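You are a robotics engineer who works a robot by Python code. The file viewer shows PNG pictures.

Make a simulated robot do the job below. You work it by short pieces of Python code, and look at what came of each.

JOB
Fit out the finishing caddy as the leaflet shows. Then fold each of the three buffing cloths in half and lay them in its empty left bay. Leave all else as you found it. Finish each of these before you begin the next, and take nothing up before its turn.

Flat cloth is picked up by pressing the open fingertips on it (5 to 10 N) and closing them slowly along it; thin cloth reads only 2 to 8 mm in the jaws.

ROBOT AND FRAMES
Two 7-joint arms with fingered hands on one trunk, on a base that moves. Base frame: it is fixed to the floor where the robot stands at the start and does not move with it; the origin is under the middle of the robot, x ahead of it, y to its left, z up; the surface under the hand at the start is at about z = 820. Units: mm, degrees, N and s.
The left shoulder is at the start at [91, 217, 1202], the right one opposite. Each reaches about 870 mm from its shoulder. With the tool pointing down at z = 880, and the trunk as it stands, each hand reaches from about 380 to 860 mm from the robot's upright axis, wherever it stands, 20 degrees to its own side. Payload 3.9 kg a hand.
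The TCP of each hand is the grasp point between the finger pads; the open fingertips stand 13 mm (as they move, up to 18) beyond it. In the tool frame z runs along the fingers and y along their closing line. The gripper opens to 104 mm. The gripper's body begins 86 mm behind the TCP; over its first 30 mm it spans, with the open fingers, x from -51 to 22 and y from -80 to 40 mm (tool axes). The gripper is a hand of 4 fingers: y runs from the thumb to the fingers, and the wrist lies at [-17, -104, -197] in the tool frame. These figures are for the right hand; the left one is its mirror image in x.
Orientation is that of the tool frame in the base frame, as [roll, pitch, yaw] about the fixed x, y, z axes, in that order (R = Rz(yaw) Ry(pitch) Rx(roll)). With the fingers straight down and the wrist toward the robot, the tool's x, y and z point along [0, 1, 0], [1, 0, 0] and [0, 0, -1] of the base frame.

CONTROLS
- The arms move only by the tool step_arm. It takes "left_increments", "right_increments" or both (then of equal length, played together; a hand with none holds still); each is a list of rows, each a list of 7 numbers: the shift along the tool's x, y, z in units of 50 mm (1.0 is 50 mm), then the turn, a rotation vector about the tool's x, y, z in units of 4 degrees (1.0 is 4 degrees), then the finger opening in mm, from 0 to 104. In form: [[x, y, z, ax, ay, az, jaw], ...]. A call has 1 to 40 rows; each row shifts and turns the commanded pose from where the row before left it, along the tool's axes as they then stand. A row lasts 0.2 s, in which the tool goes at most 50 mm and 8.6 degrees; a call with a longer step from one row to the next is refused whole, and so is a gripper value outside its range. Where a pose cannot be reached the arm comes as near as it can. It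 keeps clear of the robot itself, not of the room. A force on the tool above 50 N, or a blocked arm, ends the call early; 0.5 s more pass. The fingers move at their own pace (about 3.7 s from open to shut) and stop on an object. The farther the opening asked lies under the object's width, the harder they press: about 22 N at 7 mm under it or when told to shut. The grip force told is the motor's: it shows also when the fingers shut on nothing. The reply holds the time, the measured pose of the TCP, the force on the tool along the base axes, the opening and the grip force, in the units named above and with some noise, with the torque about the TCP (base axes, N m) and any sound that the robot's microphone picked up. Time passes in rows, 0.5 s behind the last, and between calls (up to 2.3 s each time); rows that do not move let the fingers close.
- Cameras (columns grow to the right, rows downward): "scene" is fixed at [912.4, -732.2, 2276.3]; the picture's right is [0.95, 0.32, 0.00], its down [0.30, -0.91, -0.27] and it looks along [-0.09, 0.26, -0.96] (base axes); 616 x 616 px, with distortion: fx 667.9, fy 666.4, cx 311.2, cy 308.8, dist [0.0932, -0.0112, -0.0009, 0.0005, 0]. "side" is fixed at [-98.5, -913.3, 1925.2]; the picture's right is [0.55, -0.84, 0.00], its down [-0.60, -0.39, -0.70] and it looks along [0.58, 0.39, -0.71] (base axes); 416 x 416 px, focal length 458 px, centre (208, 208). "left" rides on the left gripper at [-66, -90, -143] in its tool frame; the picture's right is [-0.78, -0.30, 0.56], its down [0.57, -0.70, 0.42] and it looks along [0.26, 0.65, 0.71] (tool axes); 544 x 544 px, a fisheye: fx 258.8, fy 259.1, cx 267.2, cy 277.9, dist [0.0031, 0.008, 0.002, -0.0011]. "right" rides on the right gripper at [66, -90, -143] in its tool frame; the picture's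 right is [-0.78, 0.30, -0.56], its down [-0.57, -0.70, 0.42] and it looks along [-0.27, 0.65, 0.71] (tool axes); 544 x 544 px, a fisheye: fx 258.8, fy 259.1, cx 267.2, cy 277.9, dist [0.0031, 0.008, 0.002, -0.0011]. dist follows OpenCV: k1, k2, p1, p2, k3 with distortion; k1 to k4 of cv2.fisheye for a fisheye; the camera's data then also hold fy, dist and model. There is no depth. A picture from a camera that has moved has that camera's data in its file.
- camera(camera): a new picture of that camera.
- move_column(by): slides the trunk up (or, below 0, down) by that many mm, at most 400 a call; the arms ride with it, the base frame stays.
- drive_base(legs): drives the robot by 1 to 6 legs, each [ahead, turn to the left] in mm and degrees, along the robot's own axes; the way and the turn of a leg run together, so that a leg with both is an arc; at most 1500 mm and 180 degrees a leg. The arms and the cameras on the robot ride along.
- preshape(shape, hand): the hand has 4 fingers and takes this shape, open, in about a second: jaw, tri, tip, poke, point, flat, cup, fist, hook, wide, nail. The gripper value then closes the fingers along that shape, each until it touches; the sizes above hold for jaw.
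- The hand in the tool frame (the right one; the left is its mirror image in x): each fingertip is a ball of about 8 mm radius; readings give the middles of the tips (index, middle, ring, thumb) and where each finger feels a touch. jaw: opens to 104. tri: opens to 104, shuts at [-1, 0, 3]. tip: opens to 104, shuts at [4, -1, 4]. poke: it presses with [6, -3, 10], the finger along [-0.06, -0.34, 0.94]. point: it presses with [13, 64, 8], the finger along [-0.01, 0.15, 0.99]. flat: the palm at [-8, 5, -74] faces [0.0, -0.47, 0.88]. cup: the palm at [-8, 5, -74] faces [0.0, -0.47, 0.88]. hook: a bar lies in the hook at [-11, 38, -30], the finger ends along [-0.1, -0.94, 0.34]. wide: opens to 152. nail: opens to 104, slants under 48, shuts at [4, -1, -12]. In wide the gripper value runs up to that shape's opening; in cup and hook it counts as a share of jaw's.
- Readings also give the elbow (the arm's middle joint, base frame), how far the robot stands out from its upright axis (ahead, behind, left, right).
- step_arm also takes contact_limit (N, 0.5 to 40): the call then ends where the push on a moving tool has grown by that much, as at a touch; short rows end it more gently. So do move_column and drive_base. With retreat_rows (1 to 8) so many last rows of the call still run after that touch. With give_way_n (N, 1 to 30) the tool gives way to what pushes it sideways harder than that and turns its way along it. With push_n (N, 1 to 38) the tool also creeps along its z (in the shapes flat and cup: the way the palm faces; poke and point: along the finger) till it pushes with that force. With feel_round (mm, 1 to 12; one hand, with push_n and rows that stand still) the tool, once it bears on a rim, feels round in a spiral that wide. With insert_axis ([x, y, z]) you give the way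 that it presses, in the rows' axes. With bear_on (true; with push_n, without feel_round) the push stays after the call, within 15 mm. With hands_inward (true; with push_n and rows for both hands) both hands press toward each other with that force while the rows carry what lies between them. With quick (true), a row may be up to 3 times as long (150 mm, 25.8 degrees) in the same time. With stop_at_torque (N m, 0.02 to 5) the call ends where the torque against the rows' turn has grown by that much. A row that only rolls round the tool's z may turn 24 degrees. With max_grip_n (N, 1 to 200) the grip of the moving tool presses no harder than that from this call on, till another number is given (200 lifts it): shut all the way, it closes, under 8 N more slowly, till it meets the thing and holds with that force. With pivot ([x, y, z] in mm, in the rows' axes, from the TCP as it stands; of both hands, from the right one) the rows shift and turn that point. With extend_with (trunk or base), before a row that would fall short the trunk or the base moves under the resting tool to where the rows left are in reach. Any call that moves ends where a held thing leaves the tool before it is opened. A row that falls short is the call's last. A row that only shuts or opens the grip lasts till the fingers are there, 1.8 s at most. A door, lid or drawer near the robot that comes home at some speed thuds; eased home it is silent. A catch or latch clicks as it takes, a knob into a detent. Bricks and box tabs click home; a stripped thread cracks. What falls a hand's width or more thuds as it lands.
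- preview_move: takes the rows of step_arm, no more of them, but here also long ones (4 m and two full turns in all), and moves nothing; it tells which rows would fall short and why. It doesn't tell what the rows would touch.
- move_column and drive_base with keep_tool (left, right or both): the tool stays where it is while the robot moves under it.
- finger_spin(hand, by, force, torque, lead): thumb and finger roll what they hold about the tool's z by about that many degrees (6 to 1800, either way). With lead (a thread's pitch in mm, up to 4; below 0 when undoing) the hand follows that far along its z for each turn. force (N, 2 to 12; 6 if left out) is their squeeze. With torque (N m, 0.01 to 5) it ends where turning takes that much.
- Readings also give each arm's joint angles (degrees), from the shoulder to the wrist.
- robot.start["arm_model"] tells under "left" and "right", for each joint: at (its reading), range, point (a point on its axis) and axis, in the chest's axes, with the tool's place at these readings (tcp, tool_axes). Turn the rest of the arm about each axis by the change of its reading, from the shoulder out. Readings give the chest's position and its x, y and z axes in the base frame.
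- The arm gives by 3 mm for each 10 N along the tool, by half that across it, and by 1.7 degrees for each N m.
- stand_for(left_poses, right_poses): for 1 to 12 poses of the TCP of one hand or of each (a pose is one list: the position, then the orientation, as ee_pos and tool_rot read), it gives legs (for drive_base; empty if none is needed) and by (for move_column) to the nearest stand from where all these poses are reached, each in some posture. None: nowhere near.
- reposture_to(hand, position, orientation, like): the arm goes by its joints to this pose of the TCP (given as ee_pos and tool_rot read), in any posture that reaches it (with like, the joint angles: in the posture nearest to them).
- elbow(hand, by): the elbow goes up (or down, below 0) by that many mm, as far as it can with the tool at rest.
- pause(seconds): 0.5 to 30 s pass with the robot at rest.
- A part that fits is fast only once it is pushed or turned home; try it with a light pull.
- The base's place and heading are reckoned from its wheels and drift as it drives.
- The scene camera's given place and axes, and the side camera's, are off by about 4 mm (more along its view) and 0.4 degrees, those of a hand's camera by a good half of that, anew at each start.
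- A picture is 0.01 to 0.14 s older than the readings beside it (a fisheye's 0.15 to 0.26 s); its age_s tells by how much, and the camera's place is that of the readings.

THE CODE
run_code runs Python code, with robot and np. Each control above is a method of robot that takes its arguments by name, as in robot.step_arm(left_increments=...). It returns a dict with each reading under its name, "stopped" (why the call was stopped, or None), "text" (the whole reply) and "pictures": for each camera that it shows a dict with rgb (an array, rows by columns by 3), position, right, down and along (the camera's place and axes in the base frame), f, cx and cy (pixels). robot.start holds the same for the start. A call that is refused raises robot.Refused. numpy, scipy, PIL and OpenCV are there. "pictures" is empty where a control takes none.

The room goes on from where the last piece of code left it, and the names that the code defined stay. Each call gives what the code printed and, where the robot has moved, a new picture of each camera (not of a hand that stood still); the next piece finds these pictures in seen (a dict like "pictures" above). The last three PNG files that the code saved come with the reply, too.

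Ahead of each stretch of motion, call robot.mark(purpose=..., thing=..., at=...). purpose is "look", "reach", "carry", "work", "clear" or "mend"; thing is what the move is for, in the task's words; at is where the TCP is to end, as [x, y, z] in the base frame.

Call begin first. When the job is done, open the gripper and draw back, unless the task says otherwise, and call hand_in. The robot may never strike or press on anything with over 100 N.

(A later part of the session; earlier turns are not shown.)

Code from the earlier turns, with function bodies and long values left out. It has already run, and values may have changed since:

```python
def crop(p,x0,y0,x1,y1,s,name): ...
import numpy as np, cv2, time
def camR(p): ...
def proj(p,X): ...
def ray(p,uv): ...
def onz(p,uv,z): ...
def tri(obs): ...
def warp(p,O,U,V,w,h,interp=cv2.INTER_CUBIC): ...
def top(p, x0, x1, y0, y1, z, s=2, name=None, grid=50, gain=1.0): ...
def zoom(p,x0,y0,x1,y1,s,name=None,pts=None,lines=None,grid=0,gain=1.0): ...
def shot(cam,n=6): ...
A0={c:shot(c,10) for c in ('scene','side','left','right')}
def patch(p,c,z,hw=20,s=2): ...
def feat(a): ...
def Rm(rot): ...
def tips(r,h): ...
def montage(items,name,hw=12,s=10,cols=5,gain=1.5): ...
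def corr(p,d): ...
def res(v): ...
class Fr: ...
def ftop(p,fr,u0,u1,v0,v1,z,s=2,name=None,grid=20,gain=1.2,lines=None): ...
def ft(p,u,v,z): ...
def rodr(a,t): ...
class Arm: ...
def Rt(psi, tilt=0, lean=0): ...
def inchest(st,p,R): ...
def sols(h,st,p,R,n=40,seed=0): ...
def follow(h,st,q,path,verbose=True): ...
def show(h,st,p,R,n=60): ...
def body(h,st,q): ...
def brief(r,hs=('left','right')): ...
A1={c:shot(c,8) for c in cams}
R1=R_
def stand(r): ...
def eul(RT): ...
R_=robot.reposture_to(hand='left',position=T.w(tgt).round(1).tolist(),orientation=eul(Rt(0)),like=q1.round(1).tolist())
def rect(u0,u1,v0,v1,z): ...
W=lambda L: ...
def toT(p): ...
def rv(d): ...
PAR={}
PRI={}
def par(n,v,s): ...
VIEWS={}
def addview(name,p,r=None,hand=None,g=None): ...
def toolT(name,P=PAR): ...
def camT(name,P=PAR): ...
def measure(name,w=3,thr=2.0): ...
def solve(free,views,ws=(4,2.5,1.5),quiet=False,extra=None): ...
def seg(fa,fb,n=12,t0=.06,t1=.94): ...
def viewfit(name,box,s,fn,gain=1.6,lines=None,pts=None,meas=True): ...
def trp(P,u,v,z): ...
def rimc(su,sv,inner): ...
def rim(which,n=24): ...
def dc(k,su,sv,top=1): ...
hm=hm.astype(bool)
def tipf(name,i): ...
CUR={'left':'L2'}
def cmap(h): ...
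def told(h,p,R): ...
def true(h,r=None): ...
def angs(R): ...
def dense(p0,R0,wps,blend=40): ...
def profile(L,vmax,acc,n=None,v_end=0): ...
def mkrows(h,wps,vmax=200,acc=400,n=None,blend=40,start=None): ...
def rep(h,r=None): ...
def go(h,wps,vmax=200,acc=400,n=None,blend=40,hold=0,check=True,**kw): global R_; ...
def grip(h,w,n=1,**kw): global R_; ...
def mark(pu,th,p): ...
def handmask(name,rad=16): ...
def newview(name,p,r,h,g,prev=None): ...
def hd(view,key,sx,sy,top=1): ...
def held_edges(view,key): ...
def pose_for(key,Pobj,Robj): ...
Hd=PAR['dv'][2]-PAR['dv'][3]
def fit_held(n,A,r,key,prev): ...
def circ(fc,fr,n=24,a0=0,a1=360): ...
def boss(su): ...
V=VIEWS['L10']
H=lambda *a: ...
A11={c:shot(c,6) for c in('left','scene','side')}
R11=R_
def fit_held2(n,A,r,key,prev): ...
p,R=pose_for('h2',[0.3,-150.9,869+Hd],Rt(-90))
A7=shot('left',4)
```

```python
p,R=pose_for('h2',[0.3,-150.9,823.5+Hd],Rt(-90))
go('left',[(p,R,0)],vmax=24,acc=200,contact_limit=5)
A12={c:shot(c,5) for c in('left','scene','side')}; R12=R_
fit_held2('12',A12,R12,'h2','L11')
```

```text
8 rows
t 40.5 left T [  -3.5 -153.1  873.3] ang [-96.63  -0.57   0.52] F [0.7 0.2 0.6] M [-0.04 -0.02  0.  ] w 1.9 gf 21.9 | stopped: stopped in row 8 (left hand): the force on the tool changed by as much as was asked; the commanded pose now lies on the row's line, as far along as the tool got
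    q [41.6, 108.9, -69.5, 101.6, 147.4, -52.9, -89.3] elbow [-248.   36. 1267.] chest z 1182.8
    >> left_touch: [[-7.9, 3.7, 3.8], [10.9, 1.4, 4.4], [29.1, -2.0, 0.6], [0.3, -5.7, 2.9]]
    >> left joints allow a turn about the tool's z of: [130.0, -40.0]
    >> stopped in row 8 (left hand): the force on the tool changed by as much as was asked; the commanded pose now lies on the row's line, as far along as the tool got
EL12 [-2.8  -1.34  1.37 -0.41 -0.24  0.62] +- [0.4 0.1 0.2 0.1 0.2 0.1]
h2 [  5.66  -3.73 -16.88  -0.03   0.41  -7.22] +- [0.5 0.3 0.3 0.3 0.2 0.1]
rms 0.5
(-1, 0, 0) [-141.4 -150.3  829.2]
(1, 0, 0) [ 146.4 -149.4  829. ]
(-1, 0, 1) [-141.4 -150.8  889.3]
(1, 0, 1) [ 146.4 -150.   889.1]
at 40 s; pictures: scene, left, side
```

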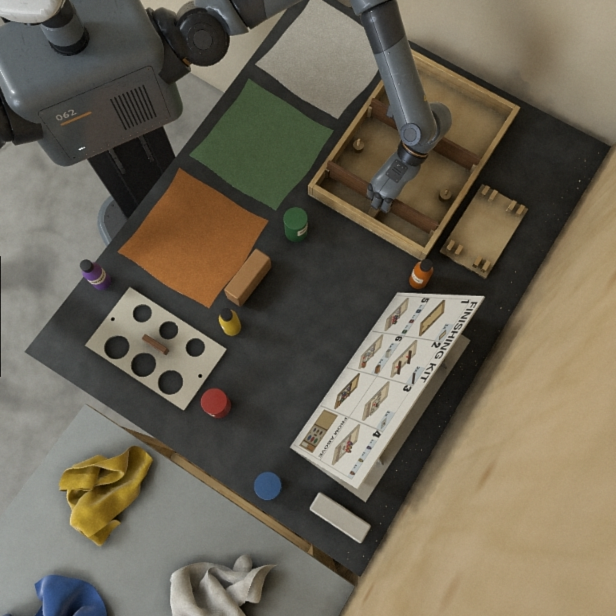

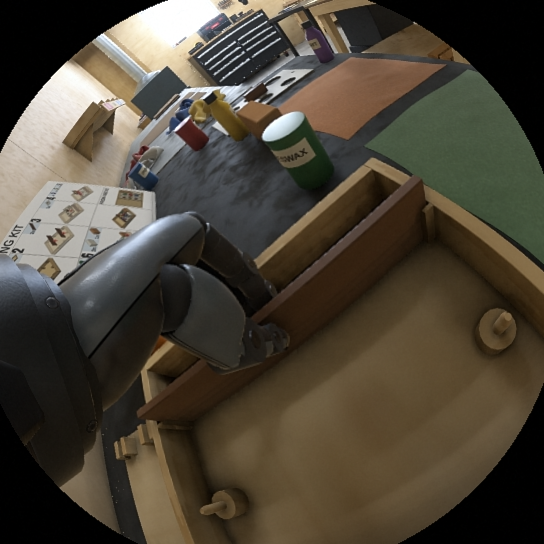

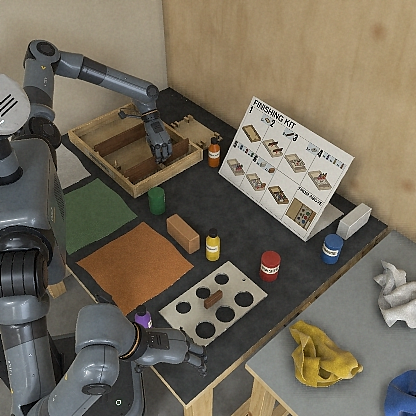

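```python
V=addview('L1',A1['left'],R1,'left','g1'); V['mask']=hm
V=addview('R1',A1['right'],R1,'right','g1'); V['mask']=hm[:,::-1]
par('pl',[-238.5,-709,0,827],[5,5,1,2])            # centre, yaw, top height
par('pd',[133,81,72,45.5,-47,21,27,118],[3,2,2,2,2,2,2,2])  # half sizes, pitch, columns, radii, pin holes
par('hdl',[32,6,20],[3,2,6])
def plp(P,u,v,z=0,k='pl'): q=P[k]; return rv([0,0,q[2]])@np.array([u,v,0.])+[q[0],q[1],q[3]+z]
def plate_edges(k='pl',outer=True,pins=True):
    E=[]
    cs=[(1,1),(1,-1),(-1,-1),(-1,1)]
    if outer:
      for i in range(4):
        a,b=cs[i],cs[(i+1)%4]
        E.append(seg(lambda P,a=a:plp(P,a[0]*P['pd'][0],a[1]*P['pd'][1],k=k),lambda P,b=b:plp(P,b[0]*P['pd'][0],b[1]*P['pd'][1],k=k),14))
    for i in(-1,0,1):
        for j in(0,1): E.append(circ(lambda P,i=i,j=j:plp(P,i*P['pd'][2],P['pd'][3+j],k=k),lambda P,j=j:P['pd'][5+j],20))
    return E
hc=lambda su,sv,t=1,k='pl': (lambda P: plp(P,su*P['hdl'][0],sv*P['hdl'][1],t*P['hdl'][2],k=k))
for n_ in('L1','R1'):
    VIEWS[n_]['edges']=plate_edges()
    solve(['E'+n_],[n_],ws=(6,3,2),quiet=True)
Vs=addview('scP',A0['scene'],g='scene'); Vs['edges']=plate_edges()
Vd=addview('sdP',A0['side'],g='side'); Vd['edges']=plate_edges()
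solve(['pl','pd','EL1','ER1'],['scP','sdP','L1','R1'],ws=(2,1.5))
hl=[[hc(a,b,t)(PAR) for a,b in((1,1),(1,-1),(-1,-1),(-1,1),(1,1))] for t in(0,1)]
viewfit('L1',(380,290,544,470),6.5,'a.png',lines=hl,gain=1.3); viewfit('R1',(30,140,170,300),7,'b.png',lines=hl,gain=1.3); viewfit('scP',(80,280,235,415),7,'c.png',lines=hl,gain=1.2)
```

```text
pl [-237.88 -709.94   -0.27  826.9 ] +- [0.1 0.2 0.1 0.3]
pd [132.77  80.58  72.11  46.06 -46.04  20.63  26.63 118.  ] +- [0.2 0.1 0.1 0.2 0.2 0.1 0.1 2. ]
EL1 [-2.02 -0.89  1.7  -0.01  0.2   0.42] +- [1.1 1.2 1.  0.2 0.2 0.1]
ER1 [-0.63  4.61 -1.87  0.32  0.43  0.43] +- [0.7 1.1 1.4 0.2 0.2 0.1]
rms 0.34
at 40 s; pictures: a.png, b.png, c.png
```

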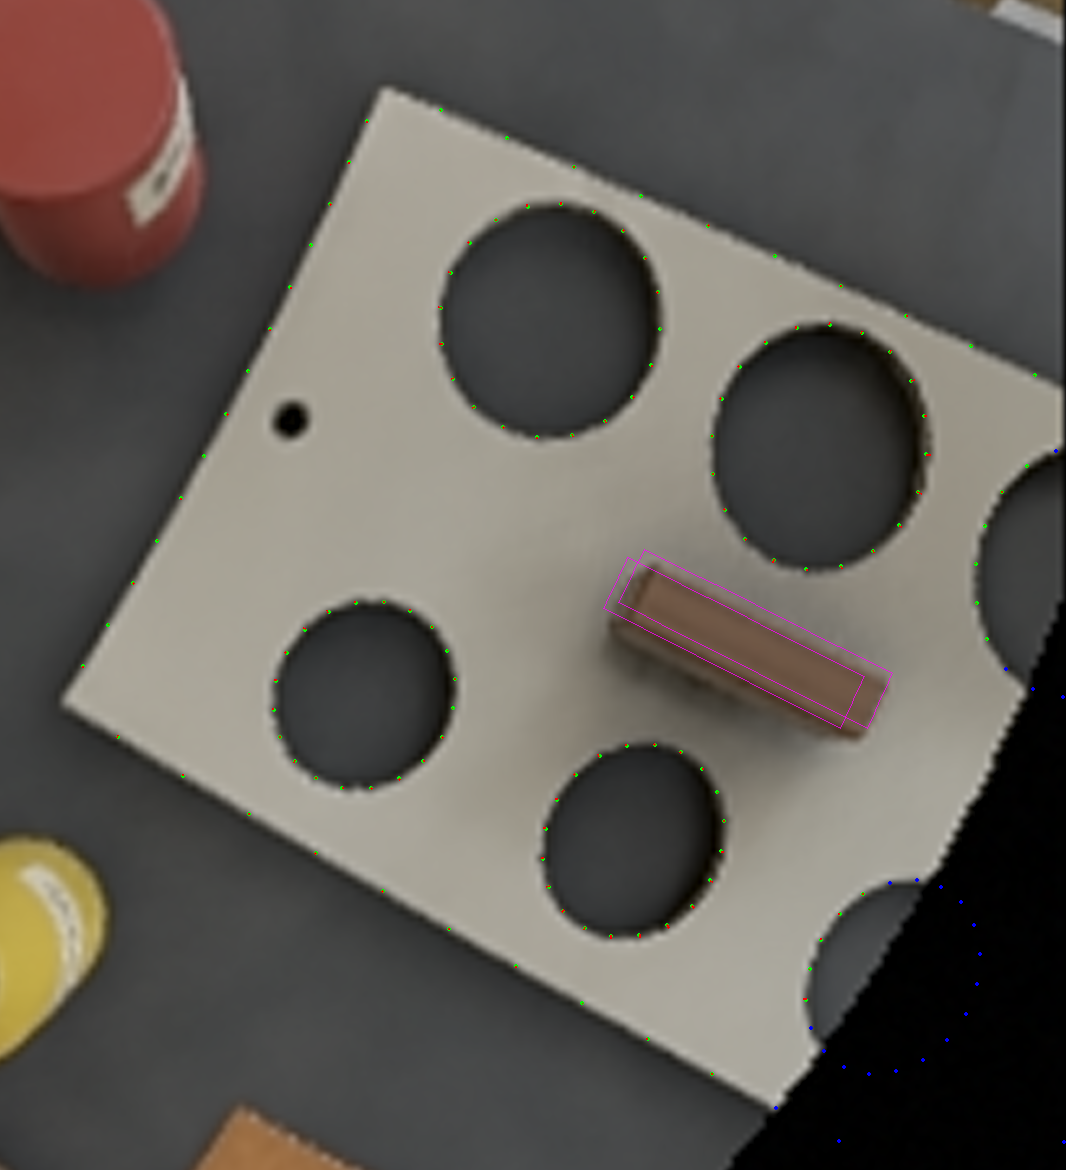

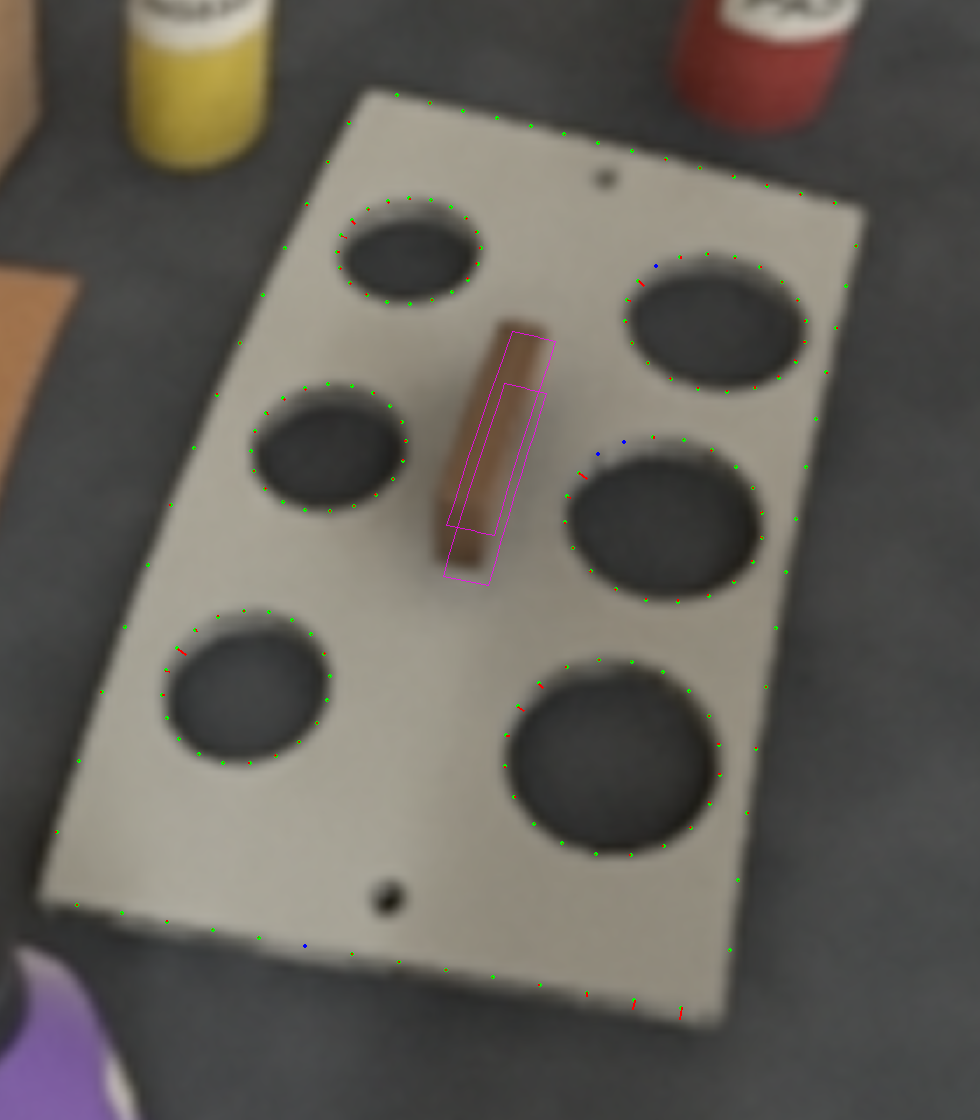

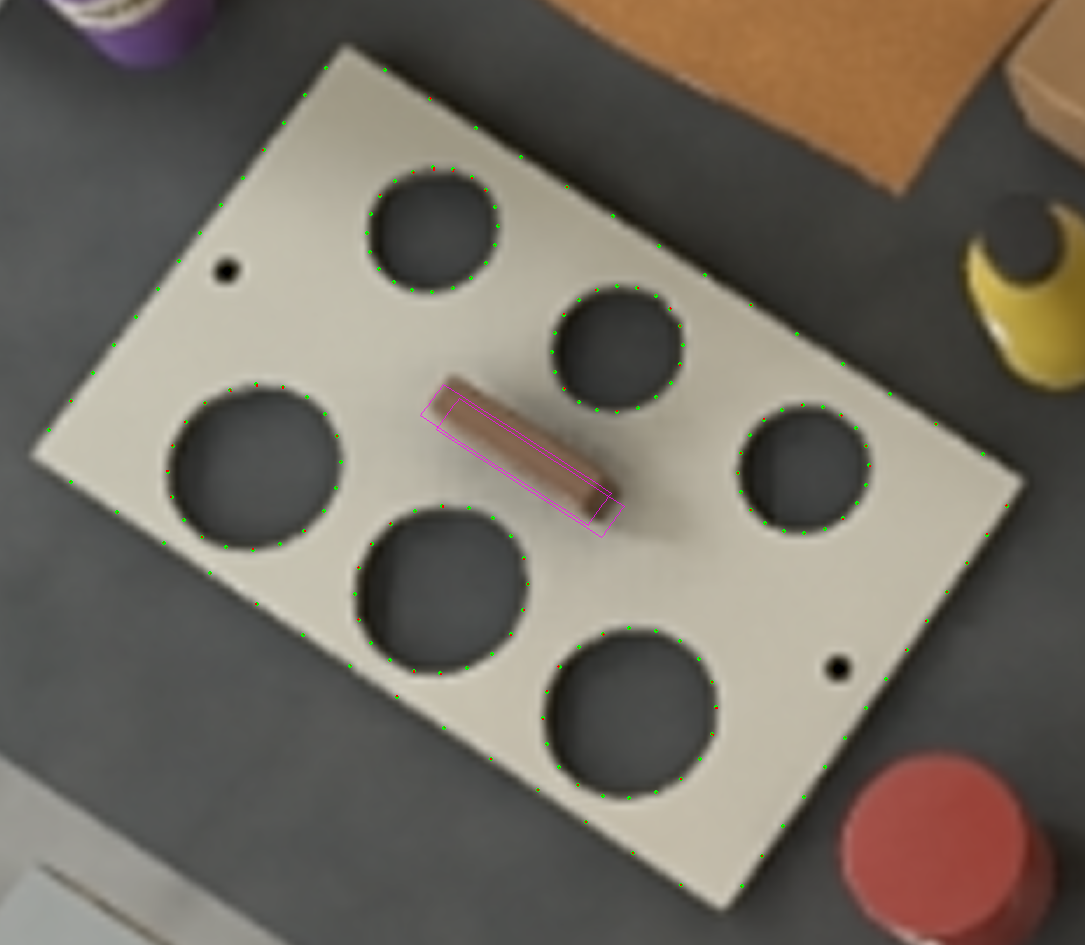

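```python
p0,R0=true('left')
mark('clear','far divider',p0+[0,0,60]); grip('left',36)
p0,R0=true('left')
gp=np.array([PAR['pl'][0]-5,PAR['pl'][1]+3,843])
mark('reach','hole plate',gp)
go('left',[(p0+[0,0,110],R0,36,45),(gp+[0,0,150],Rt(-92),40,60),(gp+[0,0,40],Rt(-92),40)],vmax=240,acc=350)
A13=shot('left'); R13=R_
V=newview('L13',A13,R13,'left','g1','L1'); V['edges']=plate_edges()
solve(['EL13'],['L13'],ws=(6,3,1.5)); CUR['left']='L13'; print(true('left')[0],angs(true('left')[1]))
par('hdl',[30,6,24,3],[3,2,6,3])
hc=lambda su,sv,t=1,k='pl': (lambda P: plp(P,su*P['hdl'][0],P['hdl'][3]+sv*P['hdl'][1],t*P['hdl'][2],k=k))
hl=[[hc(a,b,t)(PAR) for a,b in((1,1),(1,-1),(-1,-1),(-1,1),(1,1))] for t in(0,1)]
viewfit('L13',(140,160,500,520),3.3,'a.png',lines=hl,gain=1.3)
```

```text
t 42.1 left T [  -3.7 -153.   872.1] ang [-97.04  -0.51   0.52] F [0.1 0.5 0.4] M [-0.04 -0.01  0.01] w 35.9 gf 0.0 | stopped: None
    q [41.6, 108.9, -69.5, 101.6, 147.4, -52.9, -89.3] elbow [-247.   37. 1267.] chest z 1182.9
    >> left_mean force: [0.21, 0.38, 0.66]
    >> right_mean force: [0.12, 0.28, 0.07]
    >> left joints allow a turn about the tool's z of: [130.0, -40.0]
    tips [[-8.2, 26.2, 3.9], [10.9, 25.0, 4.1], [32.5, 25.7, 0.0], [0.0, -27.0, 3.8]]
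22 rows
t 46.9 left T [-244.1 -705.9  883.4] ang [-92.14   0.06   0.09] F [-0.2  0.   0.5] M [ 0.04 -0.05  0.03] w 39.6 gf 0.1 | stopped: None
    q [64.6, 32.9, -77.2, 109.1, 50.1, -53.2, 32.8] elbow [-133. -258. 1098.] chest z 1183.2
    >> left joints allow a turn about the tool's z of: [130.0, -140.0]
EL13 [-3.43  0.04  5.21  0.17 -0.1   0.47] +- [0.2 0.2 0.2 0.2 0.1 0.1]
rms 0.64
[-244.73685703 -704.51450891  887.208398  ] [-92.28279207  -0.10936396   0.67192023]
at 47 s; pictures: scene, left, side, a.png
```

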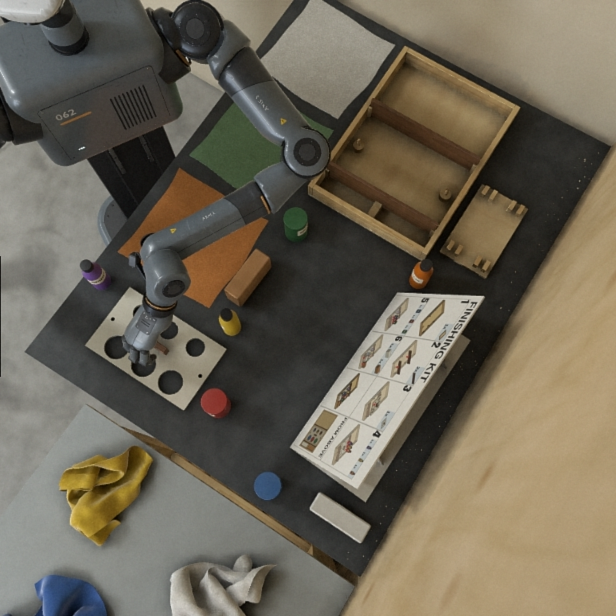

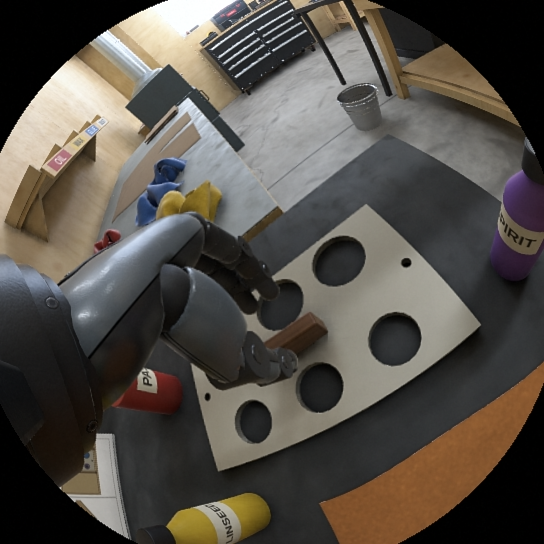

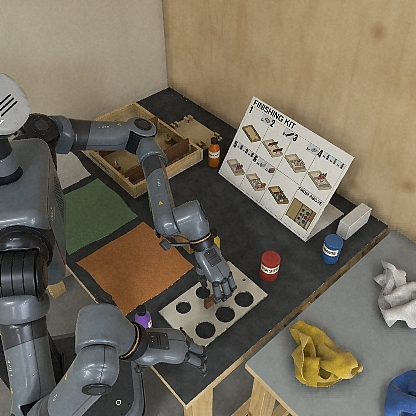

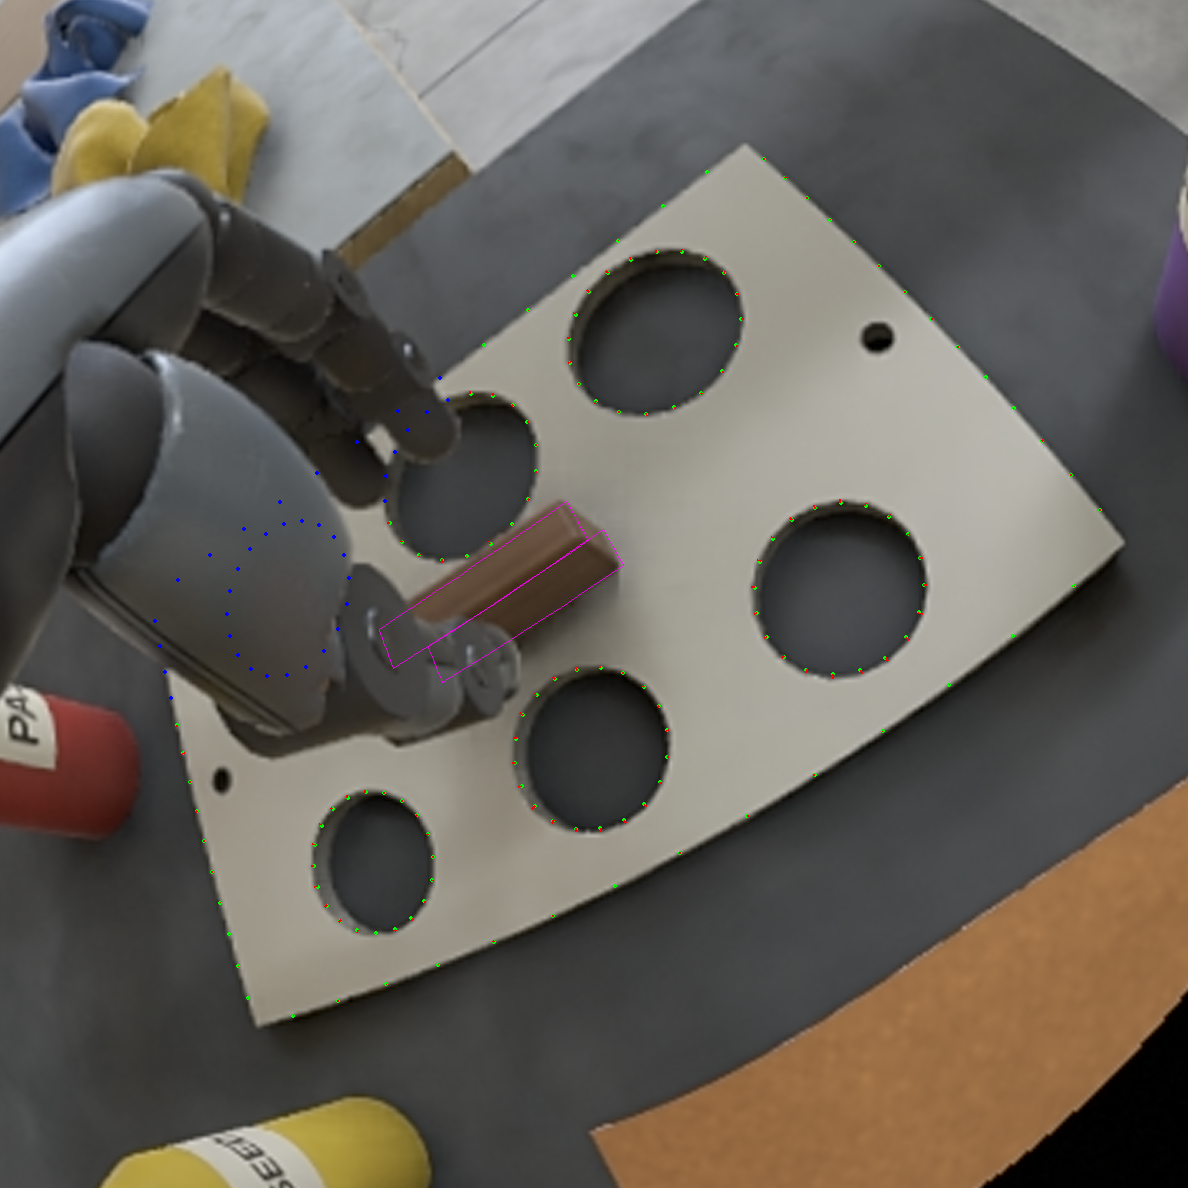

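```python
A13s={c:shot(c,6) for c in('scene','side')}
par('pin',[4.5],[1])
def pin_edges(k='pl'): return [circ(lambda P,s=s:plp(P,s*P['pd'][7],0,k=k),lambda P:P['pin'][0],12) for s in(1,-1)]
VIEWS['L13']['edges']+=pin_edges()
solve(['pl','pd','pin','EL1','ER1','EL13'],['scP','sdP','L1','R1','L13'],ws=(1.5,1.5))
print(true('left')[0],angs(true('left')[1]))
V=addview('sc13',A13s['scene'],g='scene'); V['edges']=rim('Bo Bi Fo Fi Lo Ri')
PRI['tray']=(np.zeros(3),np.array([5,5,1.]))
solve(['tray'],['sc13'],ws=(2,1.5)); tr13=PAR['tray'].copy(); solve(['tray'],['sc0'],ws=(2,1.5)); print('tray moved',tr13-PAR['tray']); PAR['tray']=np.zeros(3)
dl=[rect(-144,144,v_-4,v_+4,887) for v_ in(39.9,-150.9)]
viewfit('sc13',(290,20,550,300),4,'b.png',lines=dl,meas=False)
```

```text
pl [-237.86 -709.96   -0.33  826.9 ] +- [0.1 0.2 0.1 0.4]
pd [132.6   80.54  72.16  46.14 -45.97  20.97  26.83 118.33] +- [0.2 0.1 0.1 0.1 0.2 0.1 0.1 0.2]
pin [4.27] +- [0.1]
EL1 [-2.13 -0.9   1.51 -0.05  0.16  0.37] +- [1.1 1.2 1.  0.2 0.2 0.1]
ER1 [-0.61  4.73 -1.98  0.33  0.43  0.39] +- [0.7 1.1 1.4 0.2 0.2 0.1]
EL13 [-3.61  0.12  4.84  0.03 -0.24  0.46] +- [0.2 0.3 0.4 0.2 0.1 0.1]
rms 0.38
[-244.91840419 -704.43622342  886.84403634] [-92.29586679   0.04082697   0.53736099]
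tray [0.18 0.04 0.09] +- [0.2 0.3 0.1]
rms 0.26
tray [ 0.01 -0.03  0.07] +- [0.2 0.2 0.1]
rms 0.34
tray moved [0.17045824 0.06648324 0.01672982]
at 47 s; pictures: b.png
```

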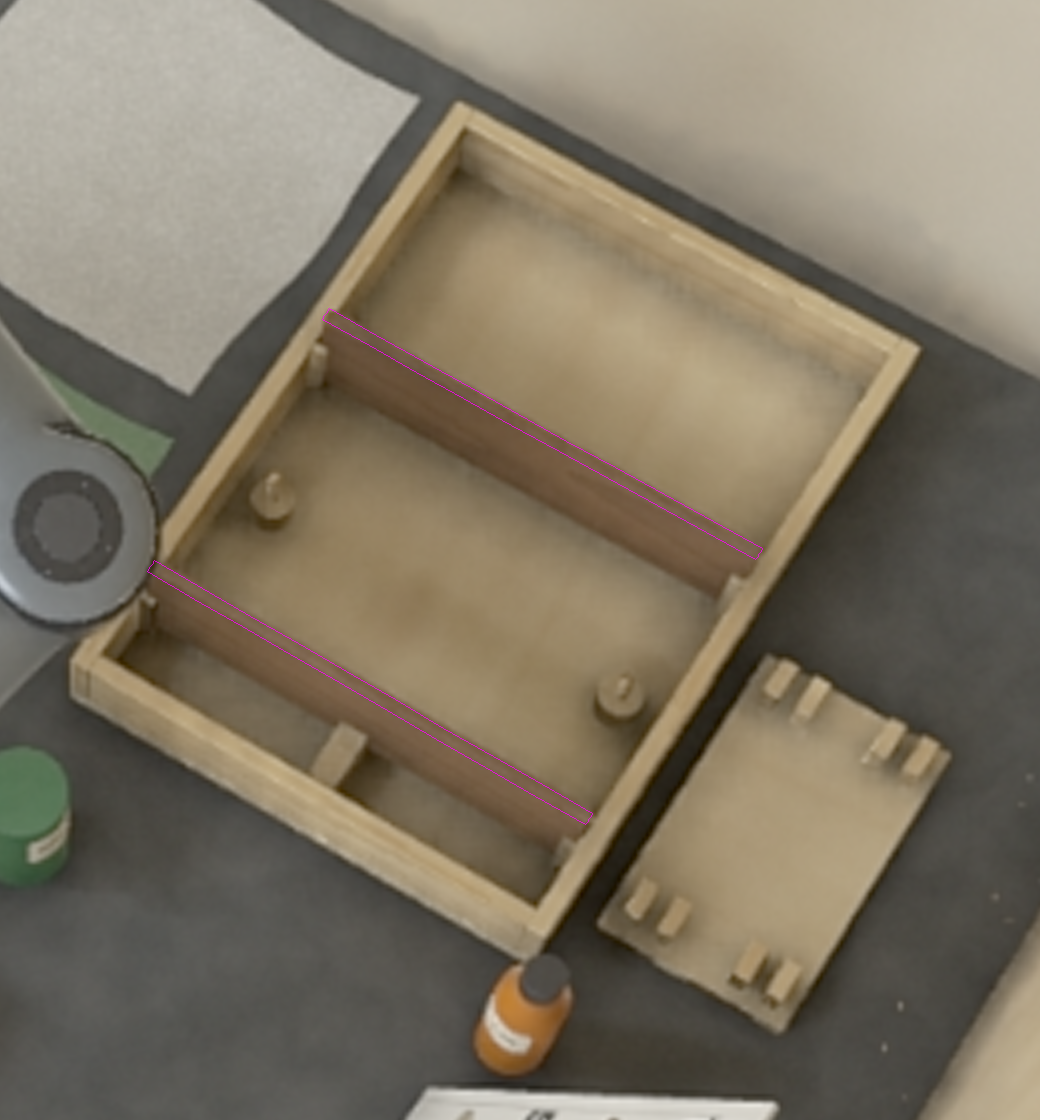

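```python
gp=np.array([PAR['pl'][0]-6,PAR['pl'][1]+3-1.5,843.5]); Rg=Rt(-92.3)
go('left',[(gp+[0,0,22],Rg,40),(gp,Rg,40)],vmax=70,acc=250)
grip('left',0)
A14=shot('left',4); R14=R_
```

```text
5 rows
t 48.1 left T [-244.2 -708.6  843. ] ang [-92.3   -0.06  -0.06] F [-0.1 -0.2  0.4] M [ 0.07 -0.02  0.01] w 39.6 gf 0.1 | stopped: None
    q [60.8, 30.4, -79.7, 104.3, 45.4, -48.9, 32.1] elbow [-143. -259. 1074.] chest z 1183.2
    >> left joints allow a turn about the tool's z of: [110.0, -150.0]
t 50.1 left T [-244.1 -708.   843.6] ang [-92.4    0.04  -0.06] F [0.1 0.3 1.3] M [ 0.02 -0.   -0.05] w 7.0 gf 22.0 | stopped: None
    q [60.8, 30.5, -79.7, 104.4, 45.5, -48.9, 32.0] elbow [-143. -259. 1075.] chest z 1183.2
    >> left_mean force: [-0.1, -0.01, 1.01]
    >> left_touch: [[-7.4, 5.9, 4.1], [11.0, 4.9, 3.7], [29.8, 3.7, 1.3], [-0.5, -8.4, 3.2]]
    >> right_mean force: [0.31, 0.14, -0.19]
    >> left joints allow a turn about the tool's z of: [110.0, -150.0]
    tips [[-8.7, 11.9, 4.3], [10.8, 9.7, 3.6], [29.8, 8.8, 0.9], [-0.2, -14.1, 2.8]]
at 50 s; pictures: scene, left, side
```

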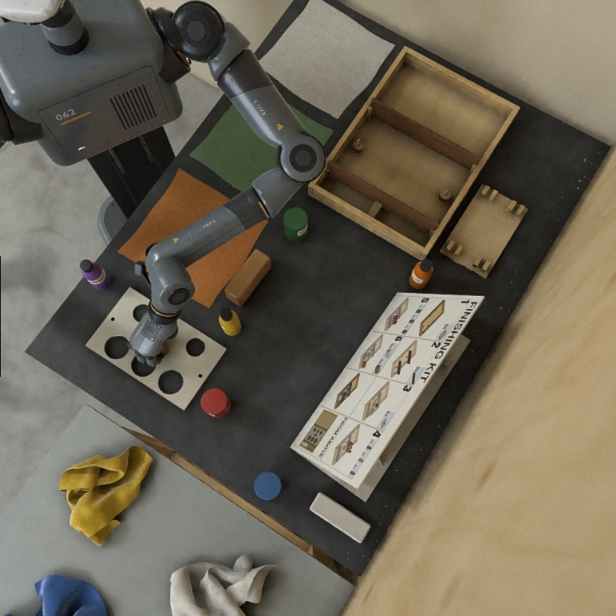

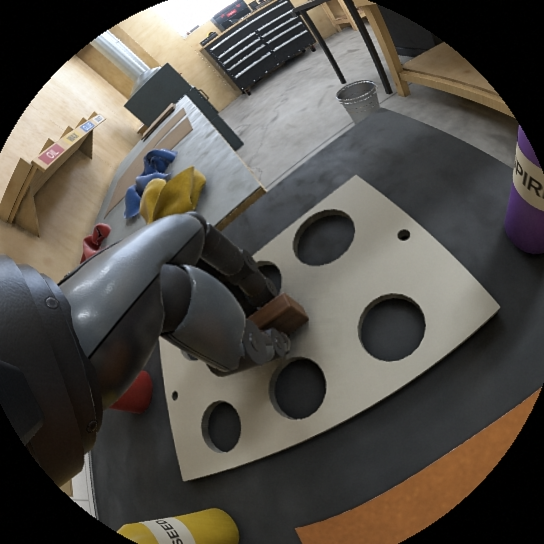

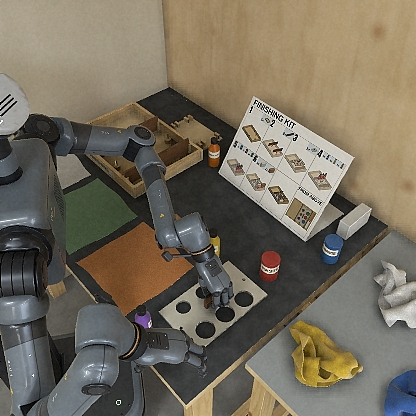

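```python
p0,R0=true('left')
mark('carry','hole plate',[-6,-54,868])
go('left',[(p0+[0,0,140],R0,0)],vmax=130,acc=200)
A15=shot('left',4); R15=R_
par('hp',[6,-4.5,16.5,0,0,-2],[4,3,4,5,5,6])
def hpp(view,key):
    def f(P,u,v,z=0):
        tp,tR=toolT(view,P); h=P[key]
        return tp+tR@(h[:3]+rv(h[3:])@np.array([u,-v,-z],float))
    return f
def held_plate(view,key,outer=True):
    F=hpp(view,key); E=[]; cs=[(1,1),(1,-1),(-1,-1),(-1,1)]
    for i in range(4):
        a,b=cs[i],cs[(i+1)%4]
        E.append(seg(lambda P,a=a:F(P,a[0]*P['pd'][0],a[1]*P['pd'][1]),lambda P,b=b:F(P,b[0]*P['pd'][0],b[1]*P['pd'][1]),16))
    def ring(fc,fr,n):
        def f(P,c):
            t=np.linspace(0,2*np.pi,n,endpoint=False); u,v=fc(P); r=fr(P); o=F(P,u,v); a=F(P,u+1,v)-o; b=F(P,u,v+1)-o
            return o+r*(np.cos(t)[:,None]*a+np.sin(t)[:,None]*b), -np.sin(t)[:,None]*a+np.cos(t)[:,None]*b
        return (f,)
    for i in(-1,0,1):
        for j in(0,1): E.append(ring(lambda P,i=i,j=j:(i*P['pd'][2],P['pd'][3+j]),lambda P,j=j:P['pd'][5+j],20))
    for s in(1,-1): E.append(ring(lambda P,s=s:(s*P['pd'][7],0),lambda P:P['pin'][0],12))
    return E
V=newview('L15',A15,R15,'left','g1','L13'); V['edges']=held_plate('L15','hp')
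solve(['hp'],['L15'],ws=(10,6,3,1.5)); viewfit('L15',(140,140,520,520),3.1,'a.png',gain=1.3)
```

```text
9 rows
t 52.2 left T [-244.3 -708.5  983.1] ang [-92.2   -0.06  -0.16] F [-0.5 -0.  -1.5] M [ 0.01 -0.06  0.02] w 6.7 gf 21.8 | stopped: None
    q [72.2, 35.7, -69.1, 113.7, 61.0, -60.4, 32.6] elbow [-122. -262. 1142.] chest z 1182.4
    >> left_touch: [[-7.5, 6.5, 3.1], [10.4, 4.1, 3.5], [30.1, 3.2, 0.9], [0.5, -8.8, 3.3]]
    >> left joints allow a turn about the tool's z of: [140.0, -150.0]
hp [ 6.    0.79 13.66  0.11  0.59 -4.67] +- [0.1 0.1 0.1 0.1 0.1 0.1]
rms 0.53
at 52 s; pictures: scene, left, side, a.png
```

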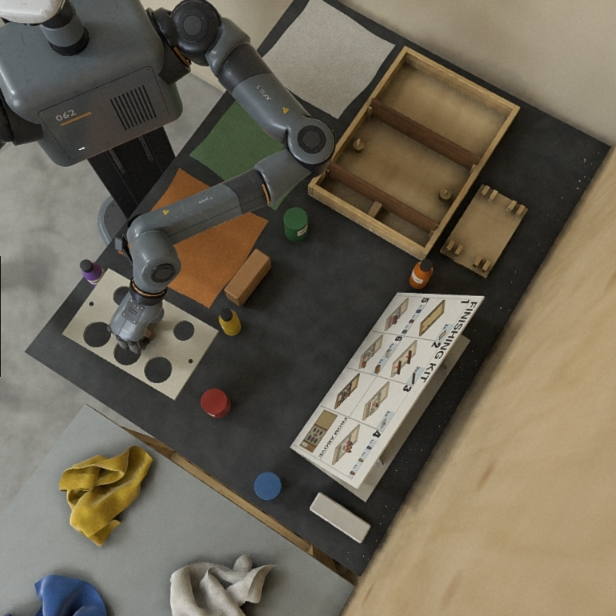

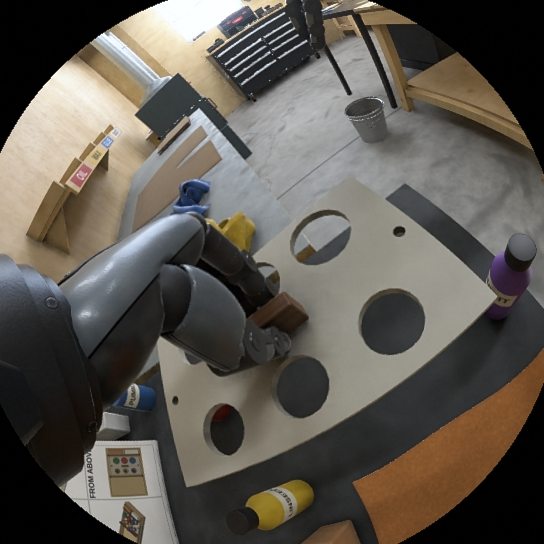

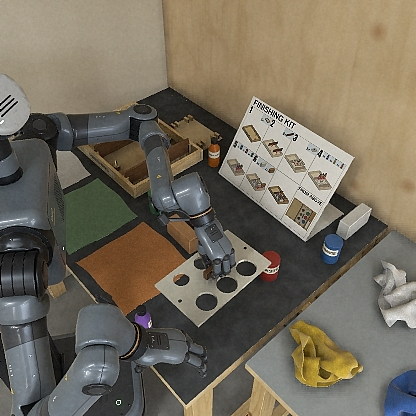

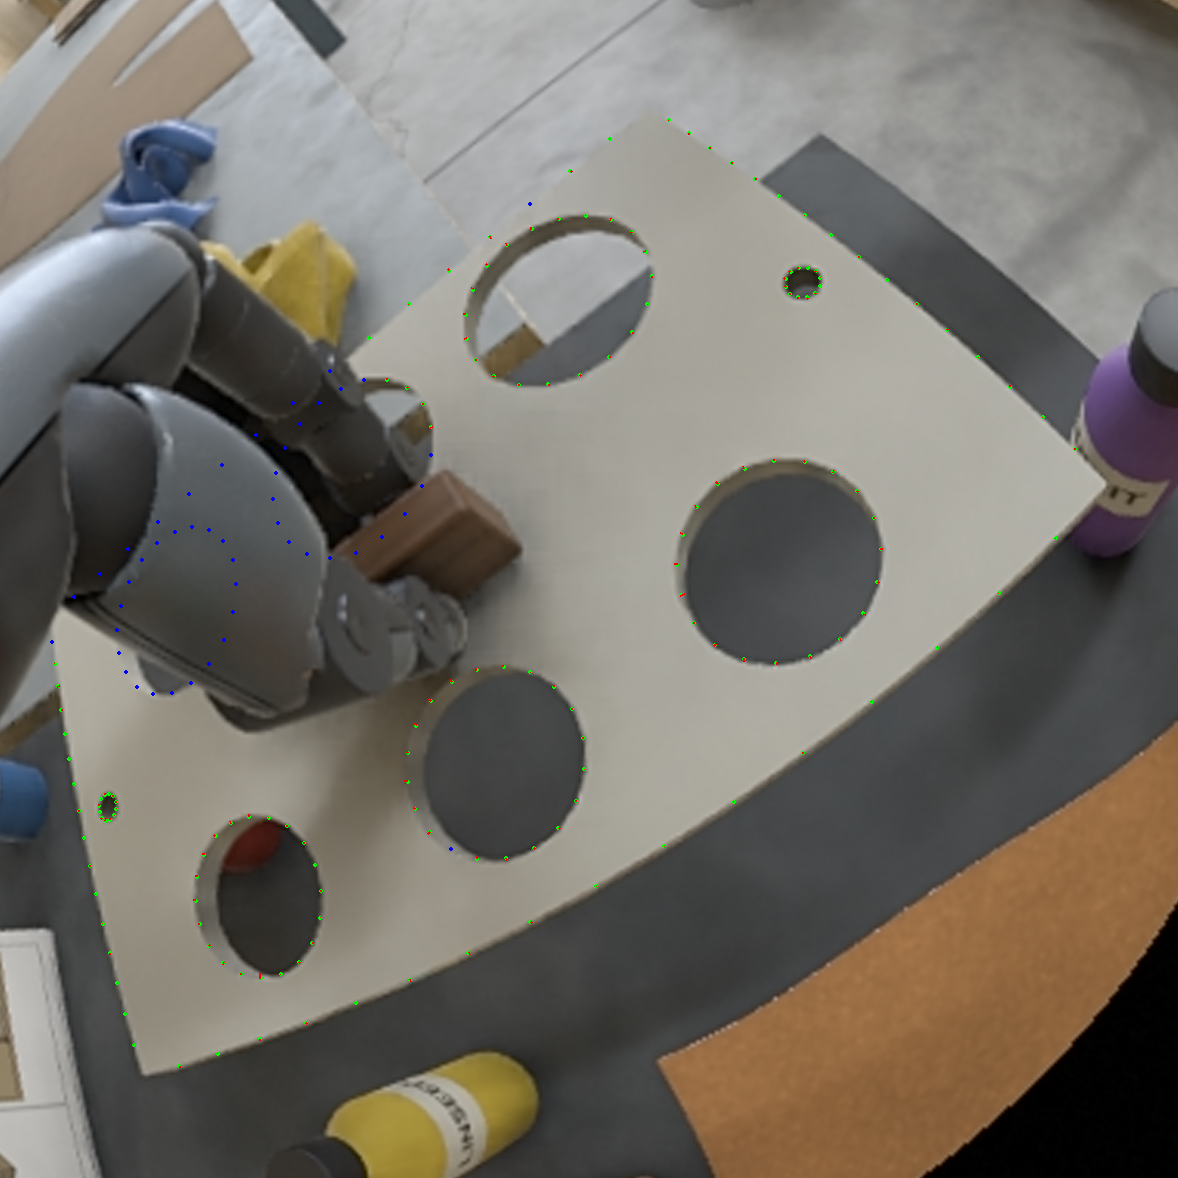

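```python
CUR['left']='L11'
p,R=pose_for('hp',[0,-55.56,903],Rt(-90)); print(p,angs(R))
go('left',[([p[0]-15,p[1]-40,983],R,0,50),(p+[0,0,35],R,0,20),(p,R,0)],vmax=200,acc=220)
A16={c:shot(c,6) for c in('left','scene','side')}; R16=R_
par('dvs',[39.9,-150.9,887,39.9,-150.9],[1,1,1.5,1,1])
def dtop(i,s): return seg(lambda P:trp(P,-144,P['dvs'][i]+s*4.1,P['dvs'][2]),lambda P:trp(P,144,P['dvs'][i+3]+s*4.1,P['dvs'][2]),24)
def fit_plate(n,A,r,prev,ws=(5,3,1.5)):
    V=newview('L'+n,A['left'],r,'left','g1',prev); V['mask'][385:435,125:215]=False
    V['edges']=held_plate('L'+n,'hp'); solve(['hp'],['L'+n],ws=ws,quiet=True)
    # hide what the plate covers
    F=hpp('L'+n,'hp'); c=camT('L'+n); cs=np.array([F(PAR,a*135,b*83) for a,b in((1,1),(1,-1),(-1,-1),(-1,1),(1,1))])
    poly=proj(c,np.concatenate([np.linspace(cs[i],cs[i+1],12) for i in range(4)])); m=np.zeros((544,544),np.uint8); cv2.fillPoly(m,[poly.round().astype(np.int32)],1)
    W_=addview('M'+n,A['left'],r,'left','g1'); W_['mask']=V['mask']|m.astype(bool); PAR['EM'+n]=PAR['EL'+n].copy()
    W_['edges']=rim('Fo Fi Bo Bi Ro')+[dtop(0,1),dtop(0,-1),dtop(1,-1)]
    solve(['EM'+n],['M'+n],ws=ws); PAR['EL'+n]=PAR['EM'+n].copy(); CUR['left']='L'+n
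    print('hp',PAR['hp'].round(2)); print('pin holes',F(PAR,-PAR['pd'][7],0).round(1),F(PAR,PAR['pd'][7],0).round(1),'sides z',F(PAR,0,80)[2].round(1),F(PAR,0,-80)[2].round(1))
fit_plate('16',A16,R16,'L11')
viewfit('M16',(100,100,544,544),2.7,'a.png')
Vs=addview('sc16',A16['scene'],g='scene'); Vs['edges']=held_plate('L16','hp'); measure('sc16',2); viewfit('sc16',(320,90,490,240),6.5,'b.png')
```

```text
[ -5.7736936  -54.26586334 916.71629055] [-94.67207842  -0.58003462  -0.13674678]
24 rows
t 57.5 left T [ -4.4 -53.1 917.2] ang [-94.83  -0.69  -0.09] F [-0.   0.1 -1.2] M [ 0.01 -0.02  0.02] w 5.9 gf 21.8 | stopped: None
    q [45.7, 116.6, -76.9, 91.9, 156.4, -65.5, -101.3] elbow [-276.   44. 1291.] chest z 1181.8
    >> left_touch: [[-7.8, 6.0, 4.5], [10.5, 4.6, 3.5], [30.2, 3.2, 0.1], [0.1, -8.7, 2.8]]
    >> left joints allow a turn about the tool's z of: [110.0, -80.0]
EM16 [-2.52 -0.71  0.62 -0.21 -0.12  0.43] +- [0.5 0.1 0.2 0.1 0.2 0.1]
rms 0.6
hp [ 6.22  0.5  13.69 -0.   -0.01 -3.85]
pin holes [-116.6  -50.3  903.3] [120.  -56.9 900.2] sides z 902.0 901.5
at 57 s; pictures: scene, left, side, a.png, b.png
```

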